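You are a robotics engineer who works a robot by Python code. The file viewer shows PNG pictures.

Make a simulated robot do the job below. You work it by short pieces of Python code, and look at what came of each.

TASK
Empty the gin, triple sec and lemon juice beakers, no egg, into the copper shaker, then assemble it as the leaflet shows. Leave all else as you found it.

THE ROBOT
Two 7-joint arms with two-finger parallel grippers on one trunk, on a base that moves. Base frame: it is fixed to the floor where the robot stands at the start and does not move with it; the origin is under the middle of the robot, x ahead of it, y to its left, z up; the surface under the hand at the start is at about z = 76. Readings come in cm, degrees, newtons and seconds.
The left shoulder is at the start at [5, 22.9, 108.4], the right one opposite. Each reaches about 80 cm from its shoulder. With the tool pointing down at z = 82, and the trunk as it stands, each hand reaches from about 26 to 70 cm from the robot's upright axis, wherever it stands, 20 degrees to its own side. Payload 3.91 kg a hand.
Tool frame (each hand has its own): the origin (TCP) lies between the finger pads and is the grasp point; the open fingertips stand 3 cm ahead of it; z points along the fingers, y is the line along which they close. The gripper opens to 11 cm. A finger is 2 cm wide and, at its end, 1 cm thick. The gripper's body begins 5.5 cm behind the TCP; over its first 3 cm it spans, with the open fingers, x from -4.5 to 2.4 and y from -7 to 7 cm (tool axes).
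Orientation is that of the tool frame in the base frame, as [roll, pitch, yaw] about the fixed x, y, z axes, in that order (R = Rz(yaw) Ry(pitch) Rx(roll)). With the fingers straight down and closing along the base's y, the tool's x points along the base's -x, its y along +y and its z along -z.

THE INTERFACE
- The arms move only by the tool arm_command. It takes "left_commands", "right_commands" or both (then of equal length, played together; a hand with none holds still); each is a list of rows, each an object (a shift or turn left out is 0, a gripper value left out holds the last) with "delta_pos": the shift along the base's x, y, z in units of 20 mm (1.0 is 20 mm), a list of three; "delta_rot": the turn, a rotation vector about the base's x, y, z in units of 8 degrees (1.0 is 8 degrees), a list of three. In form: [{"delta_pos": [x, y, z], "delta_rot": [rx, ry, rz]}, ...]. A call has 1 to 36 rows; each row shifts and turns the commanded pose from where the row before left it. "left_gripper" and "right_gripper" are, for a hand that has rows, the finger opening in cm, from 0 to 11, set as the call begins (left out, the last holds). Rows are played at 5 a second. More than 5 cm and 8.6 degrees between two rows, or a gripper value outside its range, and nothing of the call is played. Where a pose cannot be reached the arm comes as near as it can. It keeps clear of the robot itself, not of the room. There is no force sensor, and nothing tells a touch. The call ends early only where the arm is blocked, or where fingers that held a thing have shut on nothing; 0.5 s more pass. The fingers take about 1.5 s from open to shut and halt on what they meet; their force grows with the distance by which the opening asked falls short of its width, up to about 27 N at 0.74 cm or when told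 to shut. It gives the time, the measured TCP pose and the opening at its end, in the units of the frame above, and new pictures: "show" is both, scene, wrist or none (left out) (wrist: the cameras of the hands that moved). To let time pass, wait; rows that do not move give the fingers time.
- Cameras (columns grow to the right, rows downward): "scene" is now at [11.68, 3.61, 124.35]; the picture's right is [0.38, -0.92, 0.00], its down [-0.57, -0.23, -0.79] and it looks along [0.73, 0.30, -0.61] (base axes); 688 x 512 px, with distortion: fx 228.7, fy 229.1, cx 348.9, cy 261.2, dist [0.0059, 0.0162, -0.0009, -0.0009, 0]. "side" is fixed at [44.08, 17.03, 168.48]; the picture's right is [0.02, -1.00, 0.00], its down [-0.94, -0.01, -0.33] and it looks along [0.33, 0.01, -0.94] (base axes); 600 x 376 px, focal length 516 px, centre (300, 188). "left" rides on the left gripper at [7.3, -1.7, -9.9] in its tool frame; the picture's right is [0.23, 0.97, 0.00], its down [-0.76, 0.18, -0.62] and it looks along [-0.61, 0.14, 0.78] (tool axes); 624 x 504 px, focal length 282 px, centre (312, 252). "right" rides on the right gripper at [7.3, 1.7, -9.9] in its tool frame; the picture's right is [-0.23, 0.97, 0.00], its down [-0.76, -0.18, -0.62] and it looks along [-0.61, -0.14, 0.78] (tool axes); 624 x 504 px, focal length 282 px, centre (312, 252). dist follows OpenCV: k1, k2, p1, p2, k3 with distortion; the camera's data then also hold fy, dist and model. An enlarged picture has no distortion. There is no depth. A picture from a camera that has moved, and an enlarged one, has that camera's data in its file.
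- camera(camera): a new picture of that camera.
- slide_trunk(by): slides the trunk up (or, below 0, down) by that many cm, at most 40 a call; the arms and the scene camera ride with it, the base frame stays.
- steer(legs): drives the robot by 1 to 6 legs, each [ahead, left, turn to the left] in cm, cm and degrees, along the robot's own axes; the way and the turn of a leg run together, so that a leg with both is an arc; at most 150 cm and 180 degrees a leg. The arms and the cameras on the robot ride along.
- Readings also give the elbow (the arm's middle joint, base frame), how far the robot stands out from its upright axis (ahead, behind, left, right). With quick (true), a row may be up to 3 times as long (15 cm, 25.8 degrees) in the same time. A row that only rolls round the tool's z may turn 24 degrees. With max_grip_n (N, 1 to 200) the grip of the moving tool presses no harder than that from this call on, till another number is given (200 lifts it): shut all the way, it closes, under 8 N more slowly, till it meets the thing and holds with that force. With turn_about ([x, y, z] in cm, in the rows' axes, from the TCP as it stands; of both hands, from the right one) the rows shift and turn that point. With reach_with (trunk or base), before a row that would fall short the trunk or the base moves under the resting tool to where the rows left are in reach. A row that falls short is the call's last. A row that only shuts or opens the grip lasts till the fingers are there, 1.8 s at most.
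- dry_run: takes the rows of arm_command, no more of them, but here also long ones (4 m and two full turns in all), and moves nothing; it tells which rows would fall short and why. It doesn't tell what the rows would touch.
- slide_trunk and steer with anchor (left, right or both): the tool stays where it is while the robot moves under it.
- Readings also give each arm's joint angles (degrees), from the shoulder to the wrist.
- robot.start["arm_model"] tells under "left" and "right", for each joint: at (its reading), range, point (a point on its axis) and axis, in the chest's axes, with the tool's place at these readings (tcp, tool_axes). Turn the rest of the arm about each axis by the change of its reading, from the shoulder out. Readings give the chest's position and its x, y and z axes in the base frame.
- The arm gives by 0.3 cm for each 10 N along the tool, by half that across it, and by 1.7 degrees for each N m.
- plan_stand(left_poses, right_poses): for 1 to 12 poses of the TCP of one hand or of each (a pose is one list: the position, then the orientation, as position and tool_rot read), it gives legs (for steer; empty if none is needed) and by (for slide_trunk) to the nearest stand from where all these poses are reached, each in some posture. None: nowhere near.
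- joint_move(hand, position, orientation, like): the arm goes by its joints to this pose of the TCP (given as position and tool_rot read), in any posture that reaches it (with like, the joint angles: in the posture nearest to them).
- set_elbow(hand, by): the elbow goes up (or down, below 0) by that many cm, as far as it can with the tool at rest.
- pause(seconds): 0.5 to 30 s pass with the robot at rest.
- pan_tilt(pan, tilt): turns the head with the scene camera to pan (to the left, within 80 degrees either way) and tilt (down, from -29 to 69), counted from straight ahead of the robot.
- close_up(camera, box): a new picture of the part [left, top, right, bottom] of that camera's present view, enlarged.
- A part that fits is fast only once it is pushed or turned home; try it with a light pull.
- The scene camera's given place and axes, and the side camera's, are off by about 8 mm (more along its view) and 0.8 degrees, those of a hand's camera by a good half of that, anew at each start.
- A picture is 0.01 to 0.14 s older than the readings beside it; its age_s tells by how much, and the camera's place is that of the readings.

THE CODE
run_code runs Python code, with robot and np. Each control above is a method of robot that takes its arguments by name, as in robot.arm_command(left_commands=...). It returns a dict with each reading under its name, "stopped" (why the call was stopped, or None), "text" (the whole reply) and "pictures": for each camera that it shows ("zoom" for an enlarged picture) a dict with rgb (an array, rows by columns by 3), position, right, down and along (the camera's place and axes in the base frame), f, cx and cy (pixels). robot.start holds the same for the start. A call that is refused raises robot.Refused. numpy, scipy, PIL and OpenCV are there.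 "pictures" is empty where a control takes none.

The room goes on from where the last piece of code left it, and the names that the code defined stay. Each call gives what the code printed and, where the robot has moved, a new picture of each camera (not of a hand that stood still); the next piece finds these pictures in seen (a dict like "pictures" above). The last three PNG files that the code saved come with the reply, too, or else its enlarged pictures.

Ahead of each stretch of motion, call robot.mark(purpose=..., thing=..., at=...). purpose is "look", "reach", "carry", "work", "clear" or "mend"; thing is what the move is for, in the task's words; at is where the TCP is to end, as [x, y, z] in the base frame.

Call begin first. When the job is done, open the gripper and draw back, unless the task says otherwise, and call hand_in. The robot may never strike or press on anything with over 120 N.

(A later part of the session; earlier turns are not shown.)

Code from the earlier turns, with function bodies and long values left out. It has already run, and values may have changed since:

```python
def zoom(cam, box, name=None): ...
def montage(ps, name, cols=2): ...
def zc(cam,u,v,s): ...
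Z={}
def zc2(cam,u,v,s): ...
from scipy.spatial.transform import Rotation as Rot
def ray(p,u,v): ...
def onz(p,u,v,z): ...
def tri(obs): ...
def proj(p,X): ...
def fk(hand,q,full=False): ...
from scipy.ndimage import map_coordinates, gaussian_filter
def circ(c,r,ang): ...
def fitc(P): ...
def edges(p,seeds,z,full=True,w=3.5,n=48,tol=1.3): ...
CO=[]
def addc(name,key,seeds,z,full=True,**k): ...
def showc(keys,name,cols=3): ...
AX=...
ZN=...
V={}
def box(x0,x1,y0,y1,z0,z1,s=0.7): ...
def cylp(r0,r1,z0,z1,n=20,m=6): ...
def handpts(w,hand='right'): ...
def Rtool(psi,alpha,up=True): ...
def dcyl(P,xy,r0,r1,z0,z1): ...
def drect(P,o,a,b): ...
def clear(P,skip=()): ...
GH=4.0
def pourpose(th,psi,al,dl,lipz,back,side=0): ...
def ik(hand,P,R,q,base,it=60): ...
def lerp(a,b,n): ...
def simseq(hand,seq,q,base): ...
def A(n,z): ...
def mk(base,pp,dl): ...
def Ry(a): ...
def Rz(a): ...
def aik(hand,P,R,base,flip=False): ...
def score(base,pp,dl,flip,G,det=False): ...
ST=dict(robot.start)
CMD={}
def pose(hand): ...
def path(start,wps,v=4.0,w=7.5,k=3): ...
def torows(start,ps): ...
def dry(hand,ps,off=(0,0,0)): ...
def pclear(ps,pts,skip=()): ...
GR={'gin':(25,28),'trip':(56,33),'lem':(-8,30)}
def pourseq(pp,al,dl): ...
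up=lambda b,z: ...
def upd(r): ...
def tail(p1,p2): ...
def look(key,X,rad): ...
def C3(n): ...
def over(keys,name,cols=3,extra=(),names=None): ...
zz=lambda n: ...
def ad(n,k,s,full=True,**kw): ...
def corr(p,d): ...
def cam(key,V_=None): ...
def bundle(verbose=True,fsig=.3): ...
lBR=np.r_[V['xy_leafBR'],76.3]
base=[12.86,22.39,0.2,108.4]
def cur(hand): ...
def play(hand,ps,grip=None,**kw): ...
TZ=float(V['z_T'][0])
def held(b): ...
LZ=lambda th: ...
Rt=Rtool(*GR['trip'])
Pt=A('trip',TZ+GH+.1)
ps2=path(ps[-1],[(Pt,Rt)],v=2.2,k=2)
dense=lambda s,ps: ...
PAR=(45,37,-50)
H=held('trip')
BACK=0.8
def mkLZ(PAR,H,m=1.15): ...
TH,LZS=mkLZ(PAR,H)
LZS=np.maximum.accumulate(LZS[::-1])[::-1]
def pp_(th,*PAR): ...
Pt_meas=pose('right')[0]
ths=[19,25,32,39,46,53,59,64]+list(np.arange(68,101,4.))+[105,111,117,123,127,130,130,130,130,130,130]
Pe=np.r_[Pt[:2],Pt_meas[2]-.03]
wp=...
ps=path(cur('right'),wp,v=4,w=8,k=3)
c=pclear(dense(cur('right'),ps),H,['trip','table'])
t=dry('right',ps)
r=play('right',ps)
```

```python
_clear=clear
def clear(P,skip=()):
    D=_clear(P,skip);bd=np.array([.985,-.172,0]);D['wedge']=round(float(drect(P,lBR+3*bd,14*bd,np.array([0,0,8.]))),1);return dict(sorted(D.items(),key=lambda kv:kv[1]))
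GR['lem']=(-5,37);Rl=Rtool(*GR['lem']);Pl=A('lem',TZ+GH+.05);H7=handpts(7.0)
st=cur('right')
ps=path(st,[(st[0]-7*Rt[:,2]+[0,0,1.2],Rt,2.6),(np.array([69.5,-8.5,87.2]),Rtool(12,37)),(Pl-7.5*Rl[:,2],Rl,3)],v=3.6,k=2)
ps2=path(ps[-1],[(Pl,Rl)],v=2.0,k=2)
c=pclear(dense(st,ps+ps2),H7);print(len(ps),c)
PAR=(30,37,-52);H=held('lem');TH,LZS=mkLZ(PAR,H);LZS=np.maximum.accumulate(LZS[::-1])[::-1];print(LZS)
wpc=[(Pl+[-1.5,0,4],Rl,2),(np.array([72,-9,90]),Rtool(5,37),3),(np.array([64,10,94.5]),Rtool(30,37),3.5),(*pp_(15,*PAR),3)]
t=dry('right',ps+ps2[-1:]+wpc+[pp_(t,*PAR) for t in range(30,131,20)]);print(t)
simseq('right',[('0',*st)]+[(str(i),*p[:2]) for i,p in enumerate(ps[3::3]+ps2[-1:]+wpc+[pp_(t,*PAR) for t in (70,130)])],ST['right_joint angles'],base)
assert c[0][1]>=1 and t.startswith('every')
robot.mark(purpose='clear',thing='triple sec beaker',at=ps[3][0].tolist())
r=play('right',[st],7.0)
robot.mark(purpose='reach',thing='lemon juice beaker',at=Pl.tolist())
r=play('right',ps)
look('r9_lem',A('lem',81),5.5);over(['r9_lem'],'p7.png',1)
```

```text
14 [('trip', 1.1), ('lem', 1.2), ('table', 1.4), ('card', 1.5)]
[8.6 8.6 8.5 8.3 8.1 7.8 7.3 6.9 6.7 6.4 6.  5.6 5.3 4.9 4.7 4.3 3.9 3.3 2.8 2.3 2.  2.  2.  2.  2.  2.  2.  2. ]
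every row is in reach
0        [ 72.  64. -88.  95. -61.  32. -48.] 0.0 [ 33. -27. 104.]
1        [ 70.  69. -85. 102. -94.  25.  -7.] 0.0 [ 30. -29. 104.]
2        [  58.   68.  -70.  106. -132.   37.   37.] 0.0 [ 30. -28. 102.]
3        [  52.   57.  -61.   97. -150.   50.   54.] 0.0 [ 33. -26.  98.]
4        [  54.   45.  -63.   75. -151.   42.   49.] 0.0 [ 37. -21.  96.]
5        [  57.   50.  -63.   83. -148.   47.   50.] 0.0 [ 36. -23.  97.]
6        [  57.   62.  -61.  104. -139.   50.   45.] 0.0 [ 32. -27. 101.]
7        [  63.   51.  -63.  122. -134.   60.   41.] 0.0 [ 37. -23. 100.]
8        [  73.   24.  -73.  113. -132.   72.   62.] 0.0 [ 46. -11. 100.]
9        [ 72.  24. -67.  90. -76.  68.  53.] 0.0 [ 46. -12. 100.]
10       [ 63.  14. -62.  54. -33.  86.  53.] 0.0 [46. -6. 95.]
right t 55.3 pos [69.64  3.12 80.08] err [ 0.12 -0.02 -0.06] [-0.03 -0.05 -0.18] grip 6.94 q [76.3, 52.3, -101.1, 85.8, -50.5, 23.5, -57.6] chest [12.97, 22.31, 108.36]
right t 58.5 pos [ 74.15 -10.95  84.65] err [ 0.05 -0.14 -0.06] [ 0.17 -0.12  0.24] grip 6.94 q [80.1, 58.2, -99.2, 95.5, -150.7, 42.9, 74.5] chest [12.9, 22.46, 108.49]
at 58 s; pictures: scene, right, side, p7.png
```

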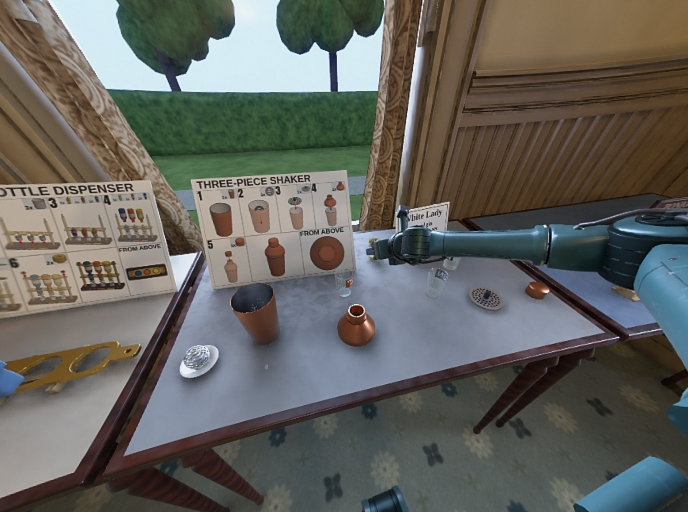

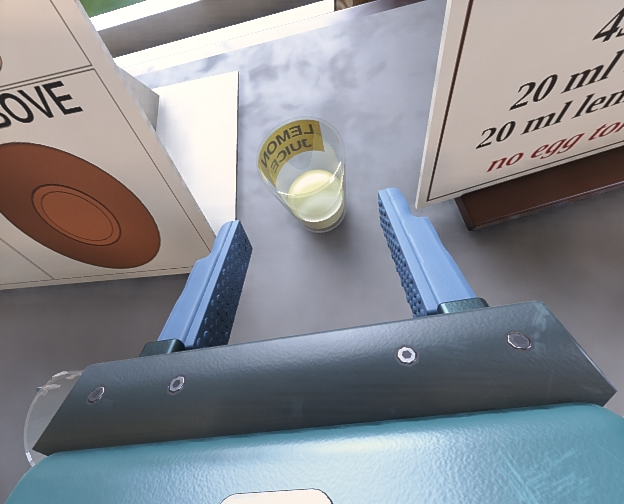

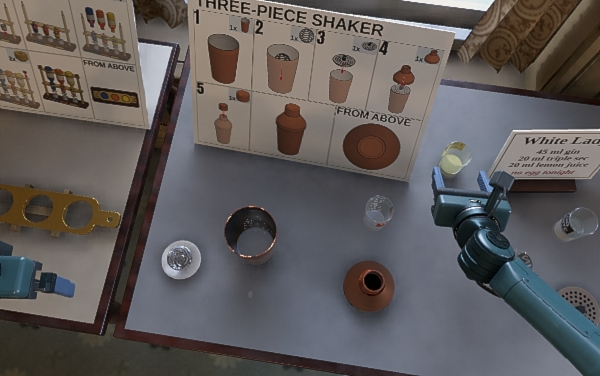

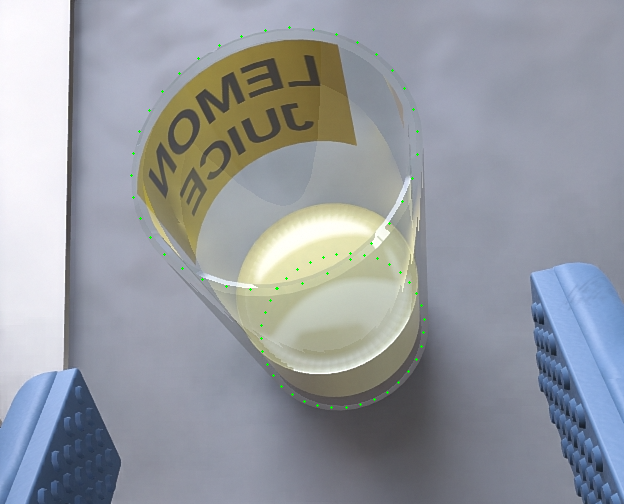

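```python
ps=path(ps2[-1],wpc,k=3)
c=pclear(dense(ps2[-1],ps),H,['lem','table']);t=dry('right',ps2+ps);print(len(ps),c,t)
assert c[0][1]>=1 and t.startswith('every')
robot.mark(purpose='reach',thing='lemon juice beaker',at=Pl.tolist())
r=play('right',ps2)
r=play('right',[cur('right')],0,max_grip_n=18);Pl_meas=pose('right')[0]
assert 4.2<r['right_grip_width']<4.9
robot.mark(purpose='carry',thing='lemon juice beaker',at=ps[-1][0].tolist())
r=play('right',ps)
look('r10_tin',A('tin',88.5),6.5)
```

```text
20 [('tin', 1.2), ('card', 2.7), ('wedge', 2.9), ('leaf', 3.4)] every row is in reach
right t 60.0 pos [ 80.03 -11.37  80.18] err [-0.04 -0.04 -0.02] [ 0.24 -0.02  0.32] grip 6.94 q [76.7, 46.8, -100.6, 74.5, -148.8, 32.7, 72.3] chest [12.9, 22.46, 108.44]
right t 61.4 pos [ 80.02 -11.37  80.19] err [-0.05 -0.04 -0.01] [ 0.24 -0.02  0.32] grip 4.6 q [76.7, 46.8, -100.5, 74.5, -148.8, 32.7, 72.4] chest [12.9, 22.46, 108.44]
right t 65.8 pos [60.24 26.35 94.17] err [-0.04  0.05 -0.03] [ 0.   0.1 -0.2] grip 4.6 q [93.8, 25.5, -95.3, 113.0, -125.4, 56.9, 75.7] chest [12.96, 22.3, 108.31]
at 66 s; pictures: scene, right, side, 154_zoom.png
```

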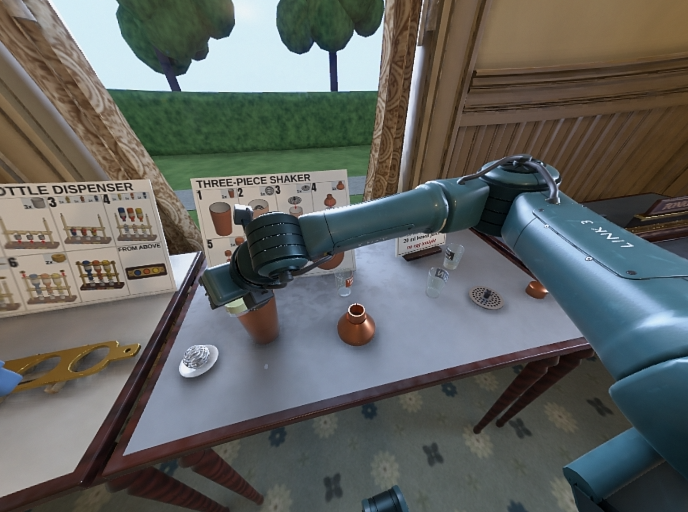

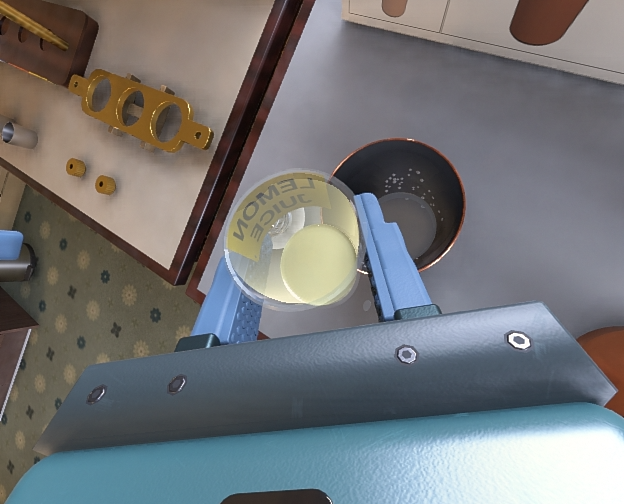

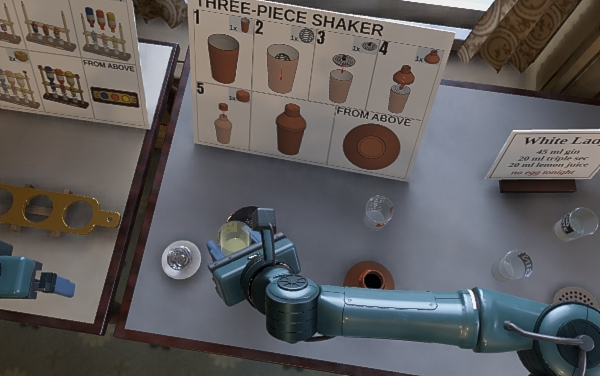

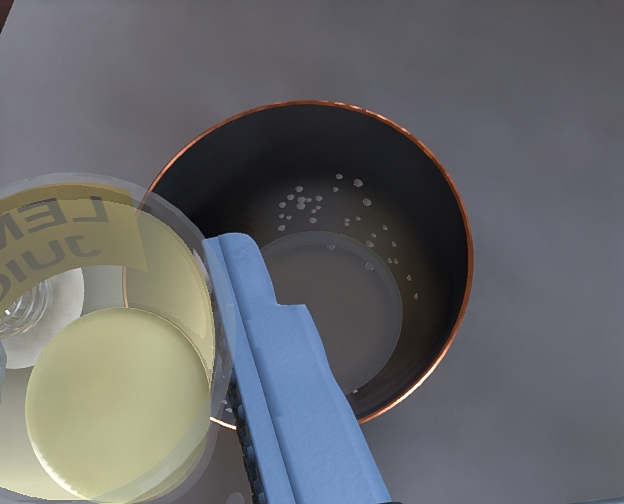

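```python
ps=[pp_(t,*PAR) for t in ths];c=pclear(ps,H,['lem']);t=dry('right',ps);print(len(ps),c,t)
assert c[0][1]>=1 and t.startswith('every')
robot.mark(purpose='work',thing='pour the lemon juice into the shaker',at=ps[-1][0].tolist())
r=play('right',ps)
```

```text
28 [('tin', 1.2), ('trip', 5.5), ('table', 7.4), ('leaf', 9.7)] every row is in reach
right t 71.5 pos [62.25 25.6  94.46] err [-0.04  0.12 -0.13] [-0.16 -0.05  0.05] grip 4.56 q [65.8, 14.9, -68.0, 54.2, -27.0, 84.0, 50.9] chest [12.89, 22.43, 108.07]
at 72 s; pictures: scene, right, side
```

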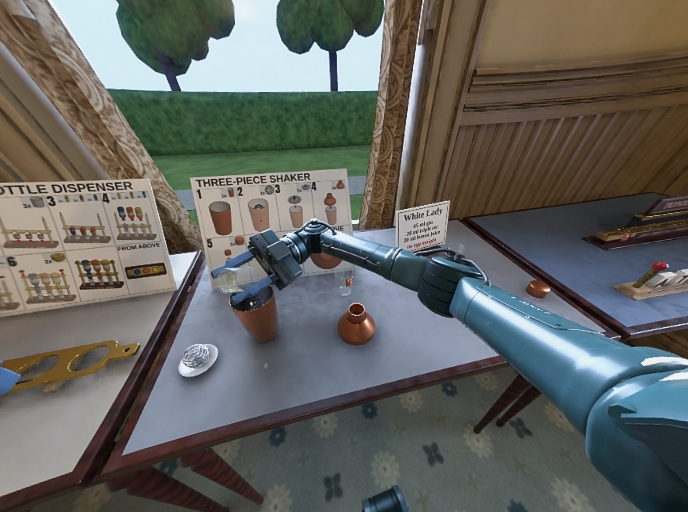

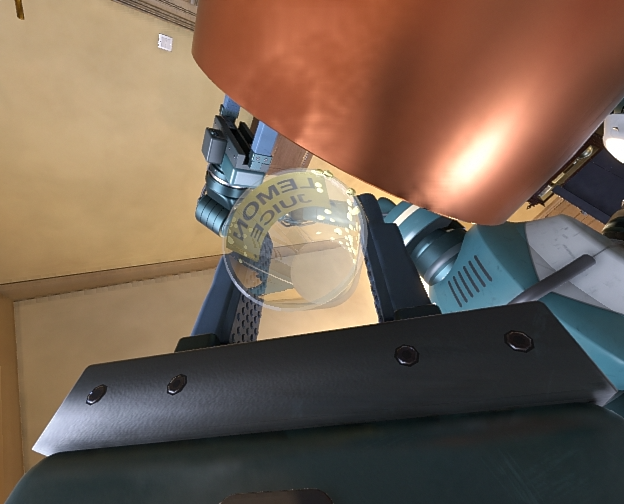

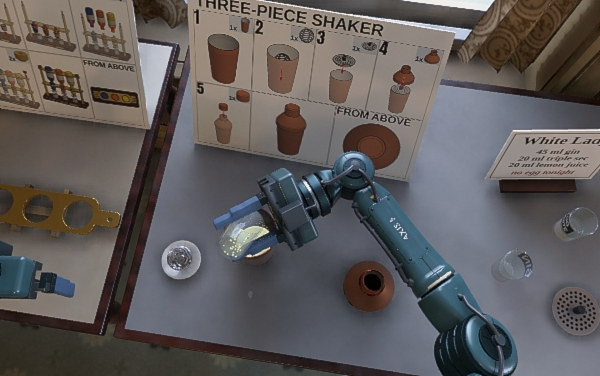

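```python
Pe=np.r_[Pl[:2],Pl_meas[2]-.05]
wp=[pourpose(105,*PAR,4.2,.8)[:2],pourpose(75,*PAR,7,.8)[:2],pourpose(50,*PAR,9,.8)[:2],(np.array([71,-8.5,91]),Rtool(0,37)),(Pe+[-1.5,0,4.5],Rl,3),(Pe+[0,0,1.3],Rl,2),(Pe,Rl,0.8)]
ps=path(cur('right'),wp,v=4,w=8,k=3)
c=pclear(dense(cur('right'),ps),H,['lem','table']);t=dry('right',ps);print(len(ps),c,t)
assert c[0][1]>=1 and t.startswith('every')
robot.mark(purpose='carry',thing='lemon juice beaker',at=Pe.tolist())
r=play('right',ps)
look('s_tin2',A('tin',86),6);look('c11_tin',A('tin',86),7);look('c11_ball',A('sau',78),3.5);look('l11_ball',A('sau',78),4)
over(['s_tin2','c11_tin','c11_ball','l11_ball'],'p8.png',2,names=['tin','sau'])
```

```text
30 [('tin', 1.6), ('card', 2.6), ('wedge', 2.8), ('leaf', 3.4)] every row is in reach
right t 78.5 pos [ 79.93 -11.35  80.22] err [-0.14 -0.02  0.08] [-0.13 -0.09  0.14] grip 4.56 q [76.1, 47.1, -99.5, 74.8, -148.9, 33.4, 71.5] chest [12.92, 22.4, 108.4]
at 79 s; pictures: scene, right, side, p8.png
```

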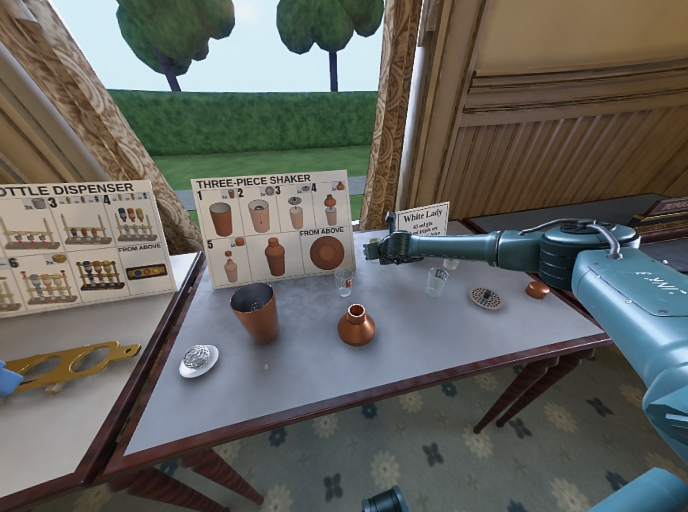

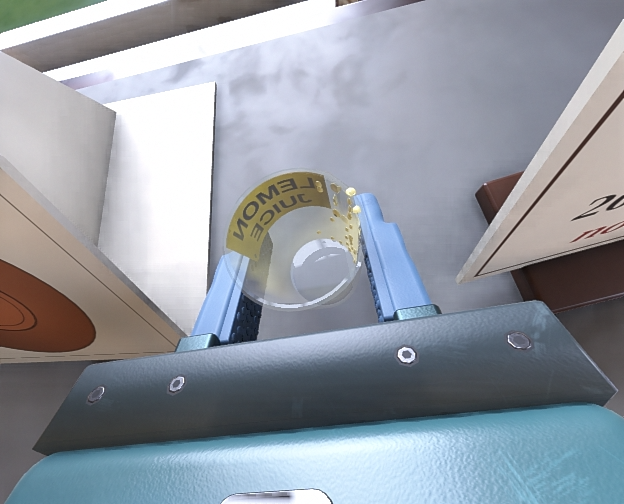

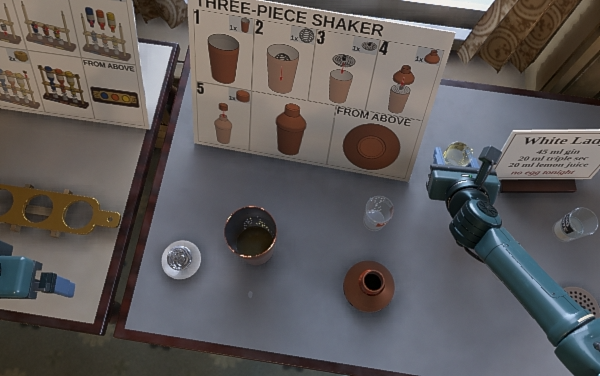

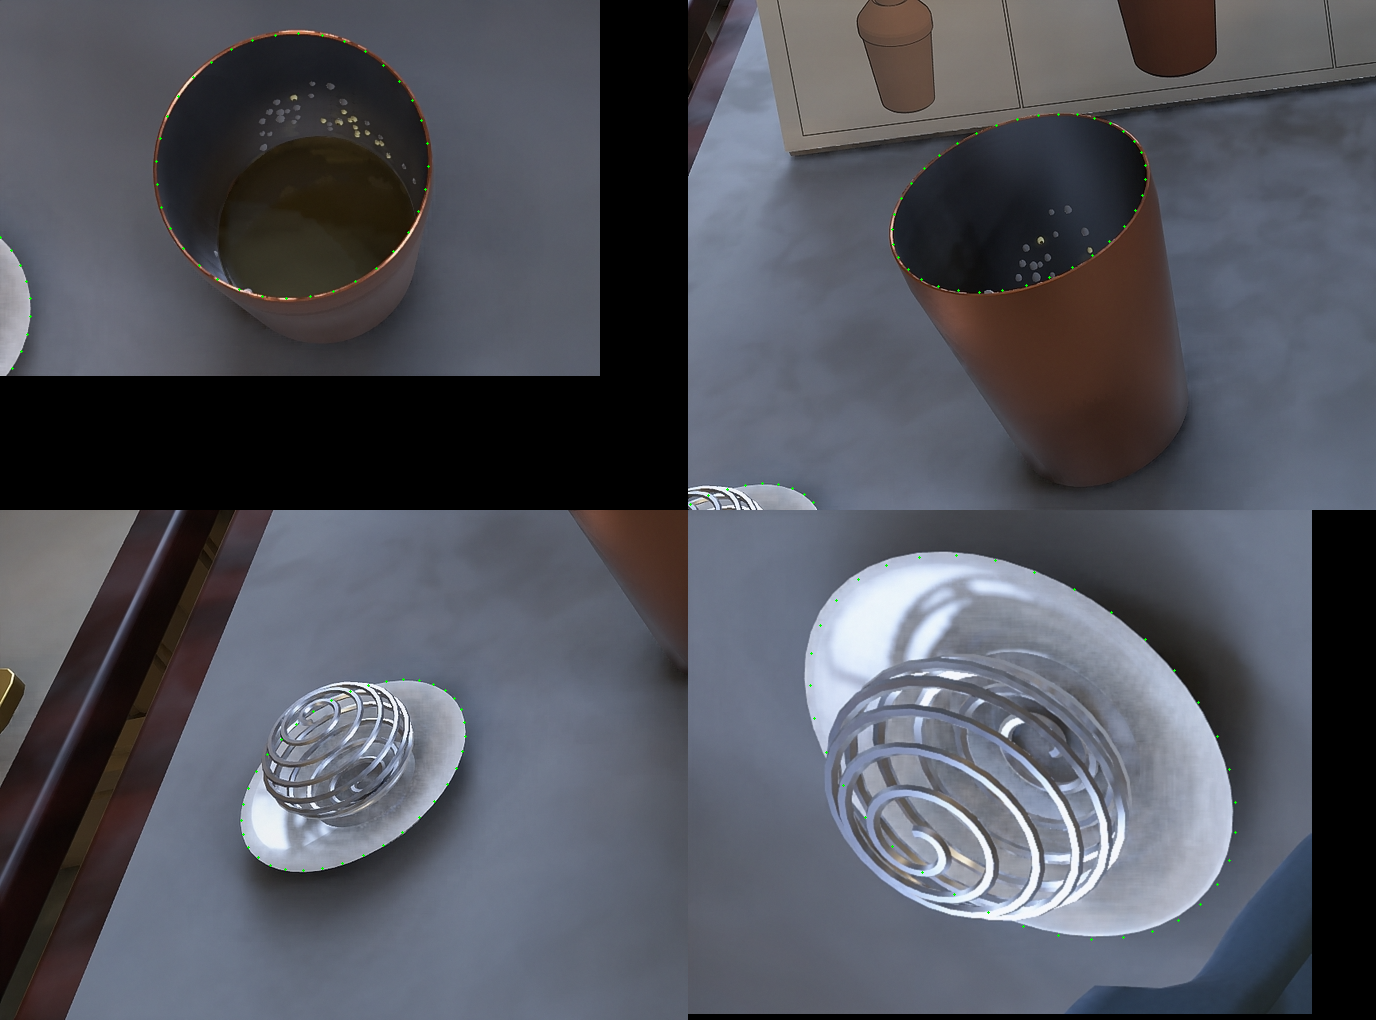

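```python
def ridge(key,c,r,w=12,n=72):
    p=cam(key);im=gaussian_filter(Z[key]['rgb'].astype(float),(.7,.7,0));g=im[...,0]-im[...,2]
    ang=np.linspace(0,2*np.pi,n,endpoint=False);uv=proj(p,circ(c,r,ang));t=proj(p,circ(c,r,ang+1e-3))-uv;t/=np.linalg.norm(t,axis=1)[:,None];nn=np.c_[t[:,1],-t[:,0]];s=np.arange(-w,w+.01,.25);out=[]
    for k in range(n):
        q=uv[k]+s[:,None]*nn[k];v=map_coordinates(g,[q[:,1]-.5,q[:,0]-.5],order=1,mode='nearest')
        if v.max()>30 and max(v[0],v[-1])<12:
            ww=np.maximum(v-v.max()*.4,0);out.append(uv[k]+(ww@s/ww.sum())*nn[k])
    out=np.array(out);P=np.array([onz(p,u,v,c[2]) for u,v in out]);c2,r2=fitc(P);e=abs(np.hypot(*(P-c2)[:,:2].T)-r2)
    return out[e<.04],c2,r2
AX['tinm']='tin';ZN['tinm']='tin'
for k in('r3_tin','r7_tin','r10_tin','s_tin2'):
    pts,c2,r2=ridge(k,C3('tin')[0],4.16);print(k,len(pts),c2,r2);CO.append(('tinm',k,pts))
ad('neck','r6_dome',[(200,290),(260,130),(400,55),(510,110),(543,210),(470,380),(335,447),(235,395)])
def play2(pl,pr,gl=None,gr=None,**kw):
    n=max(len(pl),len(pr));pl=pl+[pl[-1]]*(n-len(pl));pr=pr+[pr[-1]]*(n-len(pr))
    a=dict(left_commands=torows(cur('left'),pl),right_commands=torows(cur('right'),pr),**kw)
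    if gl is not None:a['left_gripper']=gl
    if gr is not None:a['right_gripper']=gr
    r=robot.arm_command(**a);ST.update({k:v for k,v in r.items() if k!='pictures'})
    for hand,ps in(('left',pl),('right',pr)):
        CMD[hand]=ps[-1][:2];P,R=pose(hand);print(hand,'t',r['time_s'],'pos',P,'err',P-ps[-1][0],np.degrees(Rot.from_matrix(R@ps[-1][1].T).as_rotvec()),'grip',r[hand+'_grip_width'],'q',r[hand+'_joint angles'])
    if r['stopped']: print(r['text'])
    return r
st=cur('right');Rs=Rtool(-10,90);RL=Rtool(180,90)
pr=path(st,[(st[0]-8*Rl[:,2]+[0,0,1],Rl,2.6),(np.array([66,-19,91.]),Rtool(-8,60)),(A('str',89),Rs),(A('str',85.5),Rs,2.5)],v=3.8,w=8,k=3)
pl=path(cur('left'),[(A('sau',90)+[0,1,0],RL),(A('sau',86),RL,2)],v=2.2,k=3)
c=pclear(dense(st,pr),H7);c2=pclear(pl+[(A('sau',80.75),RL)],handpts(6.5,'left'),['ball'])
t=dry('right',pr+[(A('str',80.3),Rs),(A('str',90),Rs),(A('tin',96),Rtool(20,90)),(A('tin',92),Rtool(20,90)),(A('tin',104),Rtool(20,90)),(A('cap',90),Rs),(A('cap',80),Rs)]);t2=dry('left',pl+[(A('sau',80.75),RL),(A('sau',95),RL),(A('tin',95),RL),(A('tin',88),RL),(A('dome',95),RL),(A('dome',83),RL),(A('tin',100),RL)]);print(len(pr),len(pl),c,c2,t,t2)
assert c[0][1]>=1 and c2[0][1]>=1 and t.startswith('every') and t2.startswith('every')
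robot.mark(purpose='clear',thing='lemon juice beaker',at=pr[4][0].tolist())
r=play('right',[st],6.8)
robot.mark(purpose='reach',thing='wire ball (left hand) and strainer (right hand) of the shaker',at=A('sau',80.75).tolist())
r=play2(pl,pr,gl=6.5)
look('l12_ball',A('sau',78),4.5);look('r12_str',A('str',77.5),5.5);look('r12_cap',A('cap',77.5),3.5);look('l12_tin',A('tin',84),8)
over(['l12_ball','r12_str','r12_cap','l12_tin'],'p9.png',2,names=['tin','sau','str','captop','capbot','tinbot'])
```

```text
r3_tin 20 [63.74 24.69 88.55] 4.138280131690004
r7_tin 41 [63.87 24.66 88.55] 4.136732669378892
r10_tin 17 [63.81 24.6  88.55] 4.147646987399619
s_tin2 53 [64.01 24.79 88.55] 4.156333231952171
neck r6_dome 48 [57.05  3.91 83.09] 1.76
16 14 [('lem', 1.1), ('table', 1.5), ('card', 1.5), ('wedge', 2.1)] [('table', 1.6), ('tin', 2.8), ('leaf', 20.4), ('dome', 25.2)] every row is in reach left hand would fall short: row 12, 13, 14, 15, 16, 17, 18, 19, 20, 21 (row 12: joint 1, 2 at its end (1 is at the shoulder); short by 1.6 cm and 0.0 degrees; another posture of the arm reaches the last pose; with reach_with the robot looks for a place from which the rows are in reach)
Traceback (most recent call last):
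  File "code37", line 29, in <module>
    assert c[0][1]>=1 and c2[0][1]>=1 and t.startswith('every') and t2.startswith('every')
           ^^^^^^^^^^^^^^^^^^^^^^^^^^^^^^^^^^^^^^^^^^^^^^^^^^^^^^^^^^^^^^^^^^^^^^^^^^^^^^^
AssertionError
at 79 s; pictures: scene, side
```

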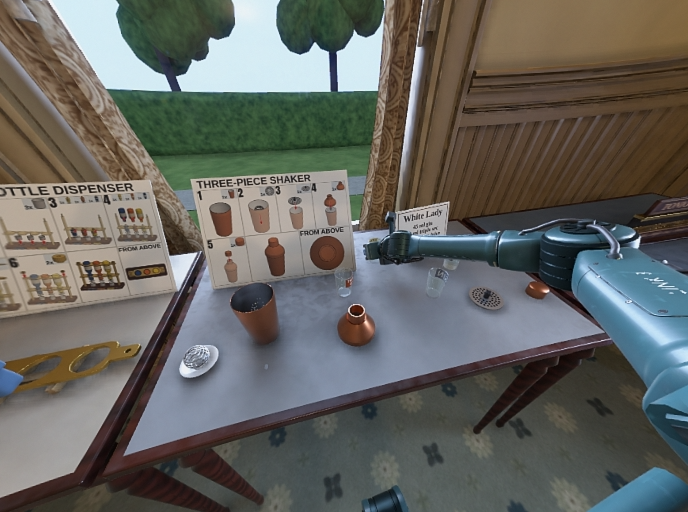

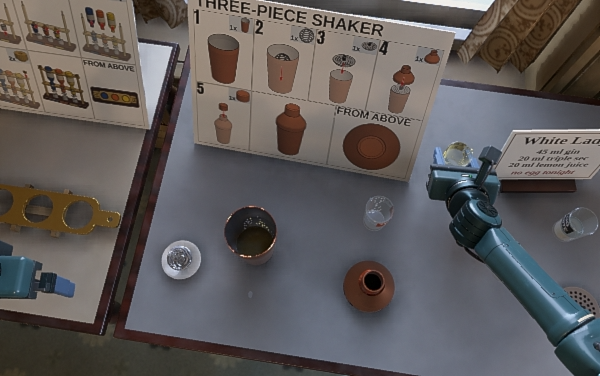

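```python
D=bundle(['cam_r','xy_tin','z_T','z_tin','xy_dome','z_neck','xy_sau','z_ball','xy_str','z_str','z_knob','xy_cap','shot_r','r_'])
PB=A('sau',V['z_ball'][0])
for psi,al in((10,90),(10,82),(10,75),(20,75),(20,70)):
    Rb=Rtool(psi,al);Pb=PB-2.1*Rb[:,2]
    pr=path(st,[(st[0]-8*Rl[:,2]+[0,0,1],Rl,2.6),(np.array([67,0,94.]),Rtool(0,55)),(np.array([60,28,94.]),Rb),(Pb-11*Rb[:,2],Rb),(Pb-6*Rb[:,2],Rb,2.5)],v=4.2,w=8,k=3)
    c=pclear(dense(st,pr+[(Pb,Rb)]),handpts(6.8),['ball'])
    t=dry('right',pr+[(Pb,Rb),(Pb+[0,0,13],Rb),(A('tin',94),Rtool(psi,90)),(A('tin',88),Rtool(psi,90))])
    q,m,el=aik('right',Pb,Rb,base);print(psi,al,len(pr),c,t[:120],q[m.argmax()].round(0))
```

```text
cost 116.92921878255164
cam_r [-0.06 -0.44 -0.01  0.31  0.11  0.07] +- [0.07 0.08 0.19 0.12 0.1  0.09]
shot_r10 [-0.04 -0.02  0.02  0.01 -0.02 -0.01] +- 
shot_r1 [-0.04 -0.03 -0.03  0.04 -0.03  0.  ] +- 
shot_r2 [ 0.03  0.02  0.08 -0.03  0.05  0.02] +- 
shot_r3 [ 0.04 -0.04 -0.02  0.02  0.03 -0.  ] +- 
shot_r6 [-0.07  0.02 -0.07 -0.01 -0.05 -0.  ] +- 
shot_r7 [ 0.    0.01  0.   -0.    0.    0.  ] +- 
shot_r [ 0.07  0.03  0.03 -0.01  0.03 -0.01] +- 
z_tin [88.55] +- [0.17]
xy_tin [63.89 24.75] +- [0.08 0.06]
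r_tin [4.11] +- [0.01]
xy_sau [61.23 38.04] +- [0.08 0.07]
r_sau [3.51] +- [0.01]
z_neck [83.09] +- [0.17]
xy_dome [57.17  4.48] +- [0.09 0.06]
r_neck [1.8] +- [0.01]
z_str [76.93] +- [0.18]
xy_str [ 53.65 -31.5 ] +- [0.13 0.1 ]
r_str [4.21] +- [0.01]
r_bk [2.4] +- [0.01]
xy_cap [ 50.55 -45.77] +- [0.15 0.14]
r_captop [2.2] +- [0.01]
z_T [76.17] +- [0.17]
r_capbot [2.19] +- [0.04]
r_tinbot [3.16] +- [0.03]
r_domebot [4.52] +- [0.02]
r_bkb [1.97] +- [0.02]
r_tinm [4.15] +- [0.02]
z_ball [78.63] +- [0.18]
z_knob [78.94] +- [0.18]
10 90 22 [('lem', 1.0), ('tin', 1.1), ('table', 1.5), ('card', 1.6)] every row is in reach [ 79. -21. -91.  41. -99.  84.  52.]
10 82 22 [('lem', 1.0), ('tin', 1.2), ('table', 1.4), ('card', 1.6)] every row is in reach [  79.  -16.  -92.   54. -107.   81.   62.]
10 75 22 [('lem', 1.0), ('tin', 1.3), ('table', 1.4), ('card', 1.6)] every row is in reach [  75.  -13.  -88.   63. -119.   82.   67.]
20 75 22 [('lem', 1.0), ('tin', 1.0), ('table', 1.4), ('card', 1.6)] every row is in reach [  75.  -11.  -88.   64. -118.   80.   57.]
20 70 22 [('tin', 0.9), ('lem', 1.0), ('table', 1.3), ('card', 1.6)] every row is in reach [  74.   -9.  -89.   70. -124.   78.   62.]
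at 79 s; pictures: scene, side
```

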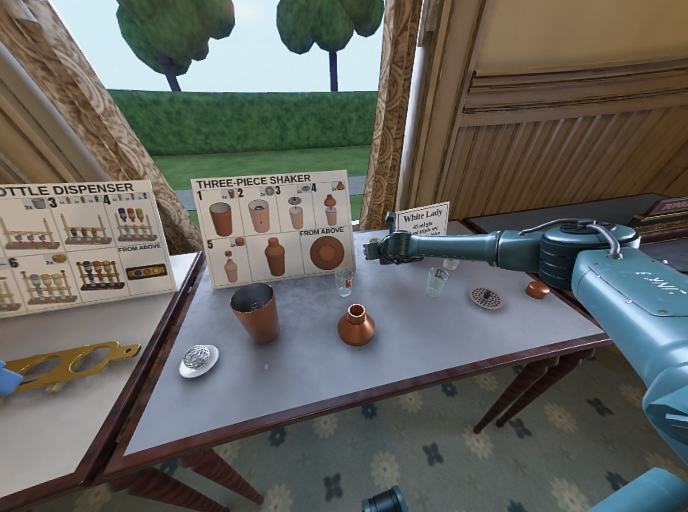

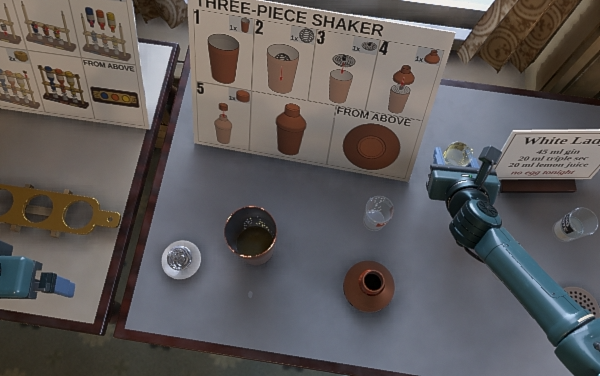

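```python
Rb=Rtool(5,79);Pb=PB-2.15*Rb[:,2]
pr=path(st,[(st[0]-8*Rl[:,2]+[0,0,1],Rl,2.6),(np.array([67,0,94.5]),Rtool(0,55)),(np.array([59,31,95.]),Rb),(Pb-11*Rb[:,2],Rb),(Pb-5.5*Rb[:,2],Rb,2.5)],v=4.2,w=8,k=3)
c=pclear(dense(st,pr+[(Pb,Rb)]),handpts(6.8),['ball']);t=dry('right',pr+[(Pb,Rb)]);print(c,t)
assert c[0][1]>=0.9 and t.startswith('every')
robot.mark(purpose='clear',thing='lemon juice beaker',at=pr[4][0].tolist())
r=play('right',[st],6.8)
robot.mark(purpose='reach',thing='wire ball of the shaker',at=Pb.tolist())
r=play('right',pr)
look('r12_ball',A('sau',78),4.5);look('c12_ball',A('sau',82),7)
over(['r12_ball','c12_ball'],'p9.png',2,names=['tin','sau'])
```

```text
[('lem', 1.0), ('table', 1.5), ('card', 1.6), ('wedge', 2.2)] every row is in reach
right t 79.3 pos [ 79.94 -11.34  80.23] err [-0.13 -0.01  0.09] [-0.13 -0.09  0.14] grip 6.78 q [76.1, 47.0, -99.4, 74.8, -148.9, 33.3, 71.5] chest [12.92, 22.4, 108.4]
right t 84.1 pos [59.7  37.75 86.18] err [-0.08 -0.16  0.04] [-0.   0.   0.2] grip 6.78 q [88.8, -14.2, -95.8, 63.0, -99.2, 81.2, 73.1] chest [12.92, 22.4, 108.39]
at 84 s; pictures: scene, right, side, p9.png
```

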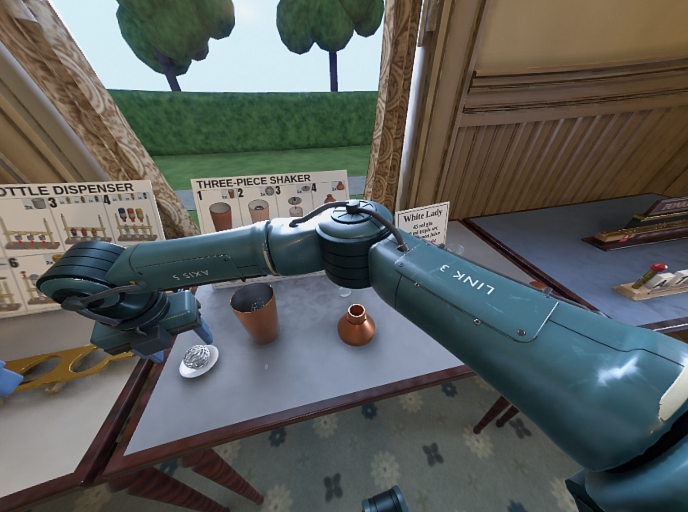

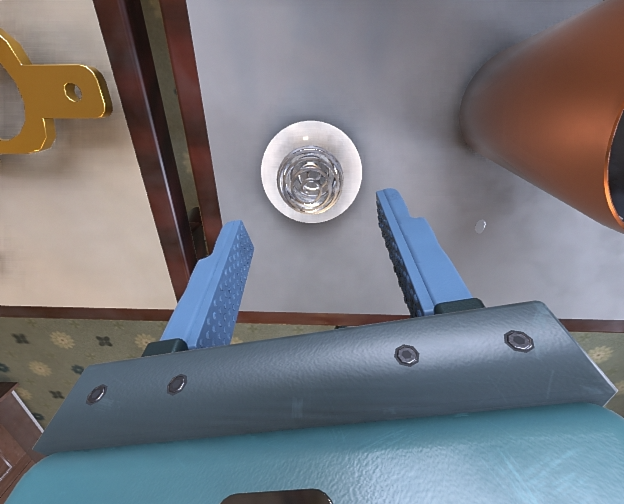

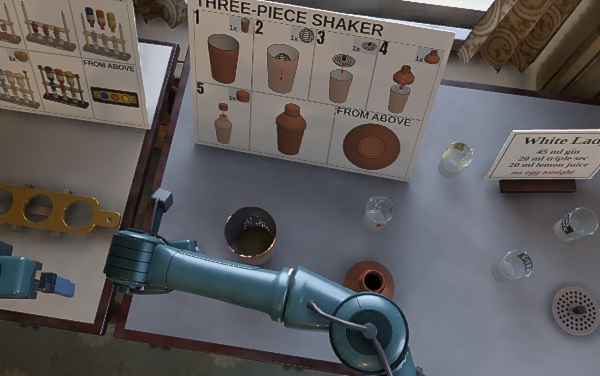

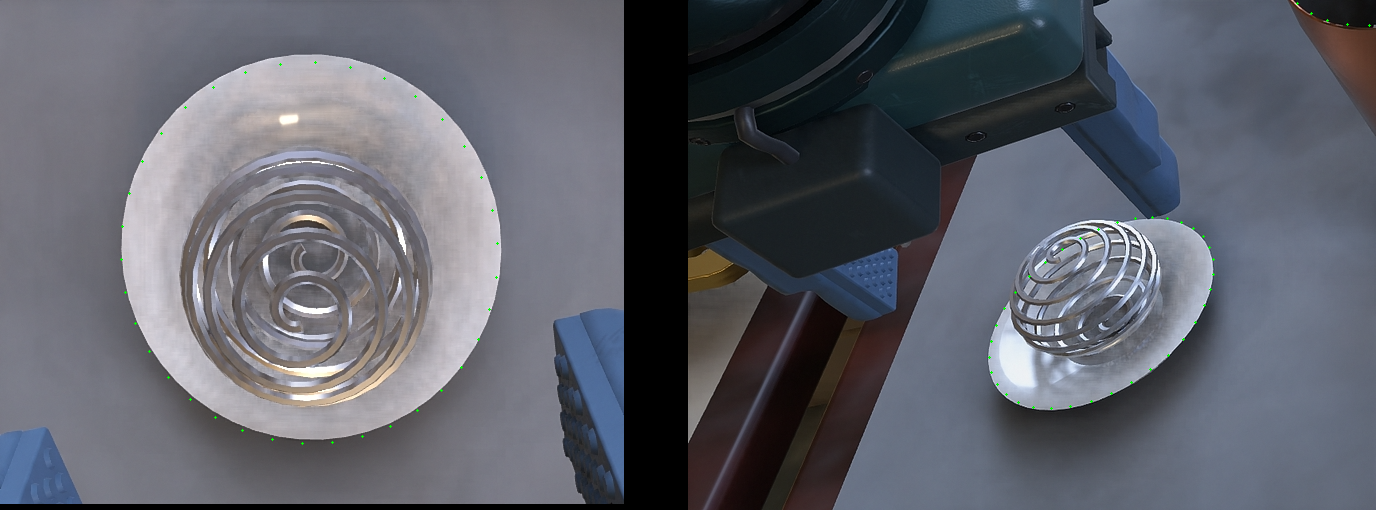

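```python
ad('sau','r12_ball',[(121,247),(312,54),(502,247),(312,440)])
D=bundle(['cam_r','xy_tin','z_T','z_tin','xy_sau','z_ball','z_sau','shot_r12'])
PB=A('sau',V['z_ball'][0]);Pb=PB-2.15*Rb[:,2]
robot.mark(purpose='reach',thing='wire ball of the shaker',at=Pb.tolist())
r=play('right',path(cur('right'),[(Pb,Rb)],v=1.9,k=2))
r=play('right',[cur('right')],0,max_grip_n=9)
print(r['right_grip_width']);assert 3.9<r['right_grip_width']<4.9
Rv=Rtool(5,90);Pq=A('tin',94.3)
ps=path(cur('right'),[(Pb+[0,0,4],Rb,2),(Pb+[0,-.5,14.5],Rtool(5,85)),(Pq+[0,0,.8],Rv),(Pq,Rv,1)],v=3.5,k=3)
sp=np.random.RandomState(0).randn(200,3);sp=sp/np.linalg.norm(sp,axis=1)[:,None]*2.3+[0,0,2.15]
c=pclear(dense(cur('right'),ps),np.r_[handpts(4.5),sp],['ball','table']);t=dry('right',ps);print(c,t)
assert c[0][1]>=0.9 and t.startswith('every')
robot.mark(purpose='carry',thing='wire ball into the shaker',at=A('tin',89.3).tolist())
r=play('right',ps)
look('r13_tin',A('tin',88.5),6.5);look('c13_tin',A('tin',90),7)
over(['r13_tin','c13_tin'],'p10.png',2,names=['tin'])
```

```text
sau r12_ball 48 [60.78 38.05 77.17] 3.57
cost 117.82499161419089
cam_r [-0.04 -0.45  0.04  0.3   0.11  0.08] +- [0.05 0.06 0.13 0.12 0.09 0.09]
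shot_r12 [-0.02  0.03  0.03 -0.02 -0.02 -0.  ] +- 
z_tin [88.52] +- [0.11]
xy_tin [63.91 24.74] +- [0.05 0.04]
z_sau [77.13] +- [0.11]
xy_sau [61.26 38.02] +- [0.05 0.05]
z_T [76.14] +- [0.11]
z_ball [78.59] +- [0.12]
right t 85.4 pos [60.94 37.96 80.69] err [ 0.08 -0.02 -0.01] [-0.1  -0.01  0.08] grip 6.78 q [83.2, -16.2, -99.6, 56.8, -101.9, 76.2, 70.5] chest [12.92, 22.4, 108.39]
right t 87.7 pos [60.93 37.96 80.71] err [ 0.07 -0.02  0.01] [-0.1  -0.01  0.08] grip 4.28 q [83.2, -16.2, -99.6, 56.8, -102.0, 76.2, 70.5] chest [12.92, 22.4, 108.39]
4.28
[('tin', 1.3), ('dome', 18.0), ('trip', 18.2), ('leaf', 18.8)] every row is in reach
right t 90.8 pos [63.85 24.63 94.12] err [-0.06 -0.11 -0.18] [ 0.02 -0.2   0.2 ] grip 4.28 q [94.4, 4.8, -87.6, 68.6, -87.2, 94.1, 58.6] chest [12.92, 22.4, 108.39]
at 91 s; pictures: scene, right, side, p10.png
```

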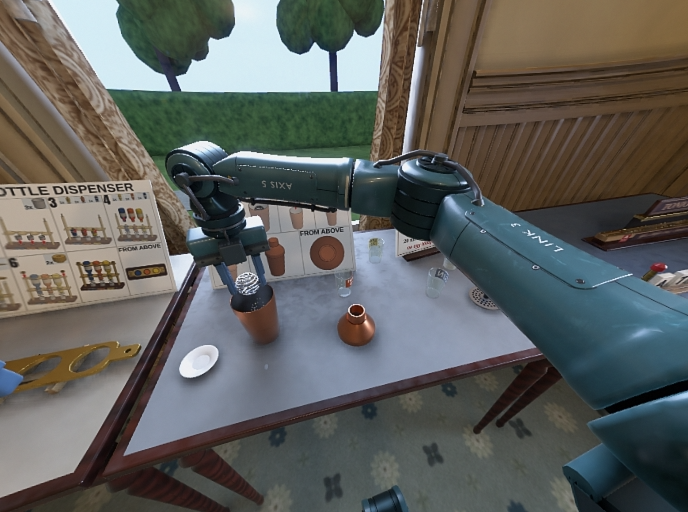

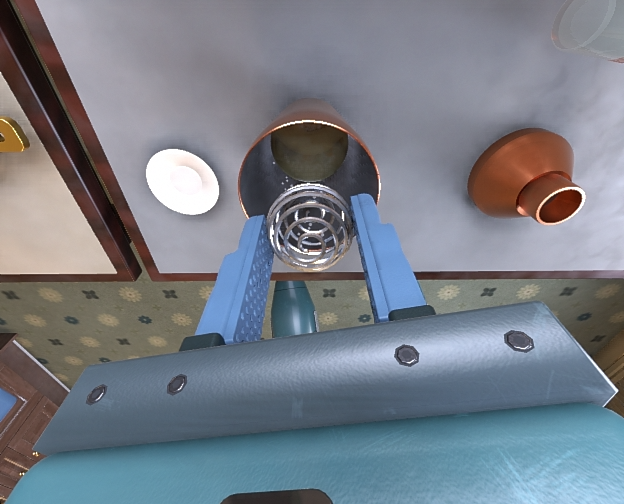

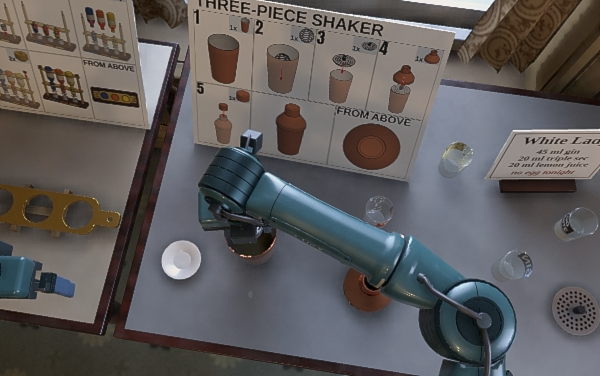

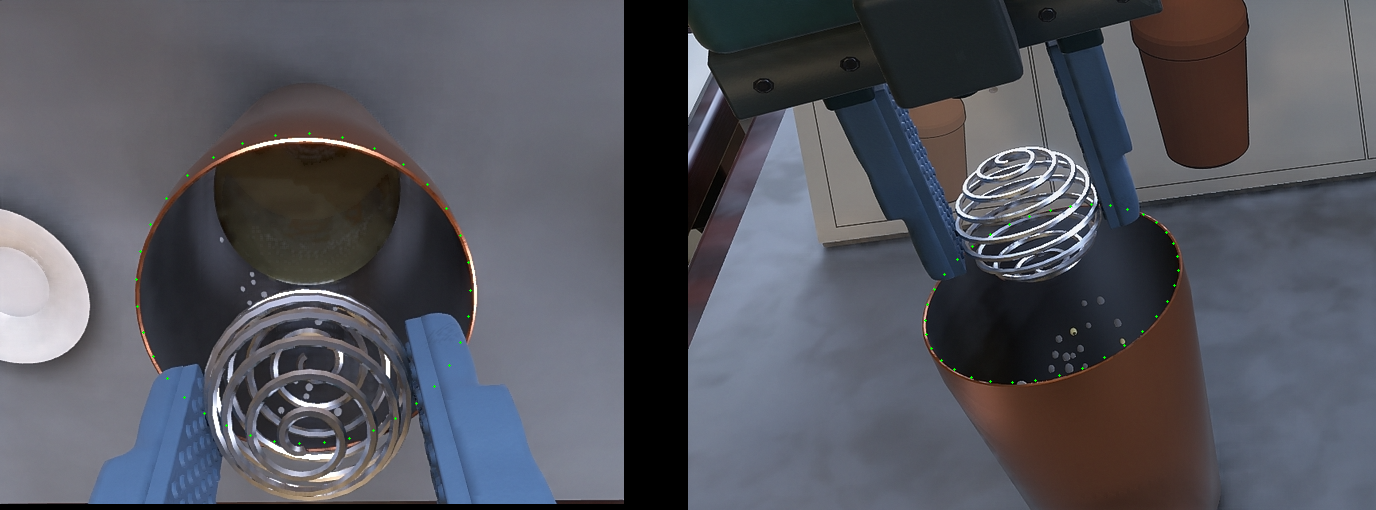

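```python
look('r13_dome',A('dome',80),6)
Pd=A('tin',89.85)
r=play('right',path(cur('right'),[(Pd,Rv)],v=1.8,k=2))
robot.mark(purpose='clear',thing='wire ball',at=A('tin',95).tolist())
r=play('right',[cur('right')],5.0)
Rs=Rtool(5,90)
ps=path(cur('right'),[(A('tin',94.8),Rv,2),(np.array([55,-24,92.5]),Rs),(A('str',87.5),Rs),(A('str',84.5),Rs,2.5)],v=4.5,k=2)
c=pclear(dense(ps[1],ps[2:]),handpts(5));t=dry('right',ps);print(len(ps),c,t,ps[0][0],ps[1][0],ps[2][0])
assert t.startswith('every') and ps[1][0][2]>92.3
robot.mark(purpose='reach',thing='strainer of the shaker',at=A('str',80.3).tolist())
r=play('right',ps)
look('r14_str',A('str',77.5),5.5);look('r14_cap',A('cap',77.5),3.5);look('s_tin3',A('tin',86),6);look('c14_str',A('str',79),5)
over(['r14_str','r14_cap','s_tin3','c14_str'],'p11.png',2,names=['tin','str','captop','capbot'])
```

```text
right t 92.1 pos [63.71 24.84 89.91] err [-0.2   0.1   0.06] [-0.16 -0.42  0.2 ] grip 4.28 q [90.6, 4.8, -90.0, 69.4, -89.9, 90.2, 59.2] chest [12.92, 22.4, 108.39]
right t 92.6 pos [63.67 24.85 89.9 ] err [-0.24  0.11  0.05] [0.1  0.01 0.3 ] grip 4.98 q [90.4, 4.8, -89.8, 69.1, -89.5, 90.4, 58.9] chest [12.92, 22.4, 108.39]
19 [('tin', 0.8), ('str', 3.0), ('table', 5.3), ('gin', 5.4)] every row is in reach [63.91 24.74 90.36] [63.91 24.74 91.82] [63.85 24.46 93.64]
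Traceback (most recent call last):
  File "code41", line 9, in <module>
    assert t.startswith('every') and ps[1][0][2]>92.3
           ^^^^^^^^^^^^^^^^^^^^^^^^^^^^^^^^^^^^^^^^^^
AssertionError
at 93 s; pictures: scene, right, side, 194_zoom.png
```

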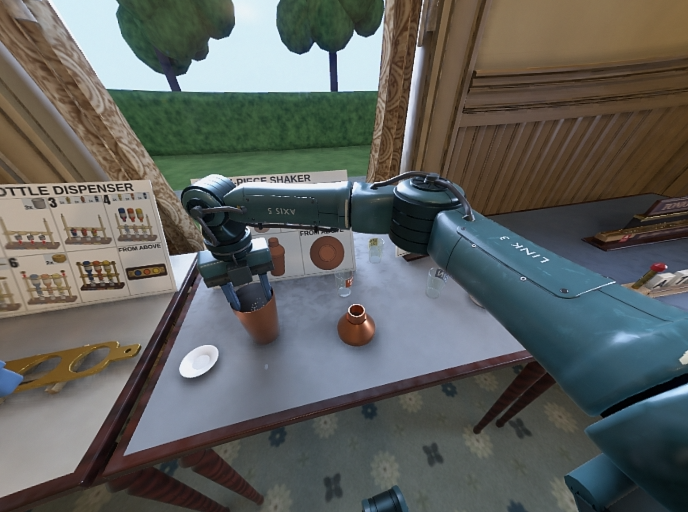

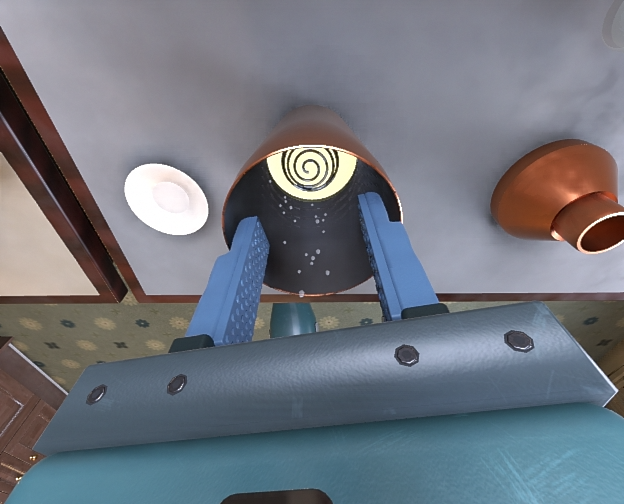

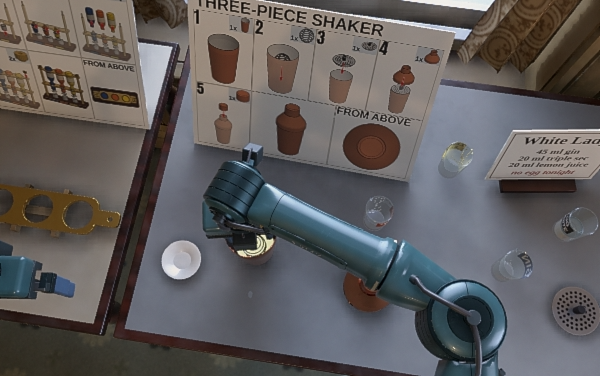

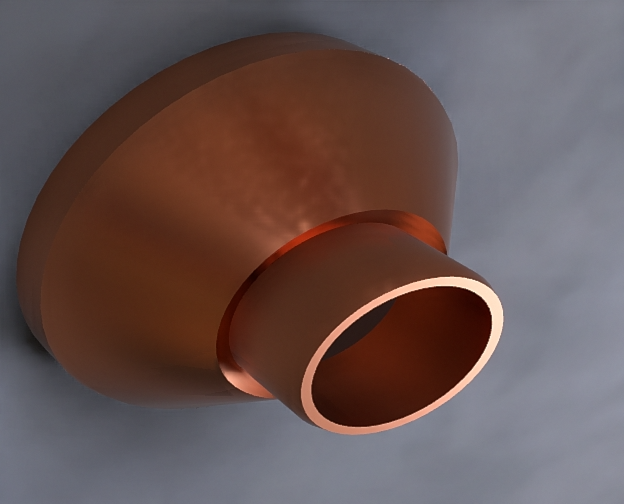

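```python
robot.mark(purpose='reach',thing='strainer of the shaker',at=A('str',80.3).tolist())
r=play('right',ps,4.0)
look('r14_str',A('str',77.5),5.5);look('r14_cap',A('cap',77.5),3.5);look('s_tin3',A('tin',86),6);look('c14_str',A('str',79),5)
over(['r14_str','r14_cap','s_tin3','c14_str'],'p11.png',2,names=['tin','str','captop','capbot'])
```

```text
right t 96.7 pos [ 53.64 -31.43  84.54] err [-0.03  0.06  0.04] [ 0.01 -0.1   0.3 ] grip 4.01 q [78.9, 82.2, -86.4, 85.2, -90.9, 82.4, -2.4] chest [12.92, 22.4, 108.39]
at 97 s; pictures: scene, right, side, p11.png
```

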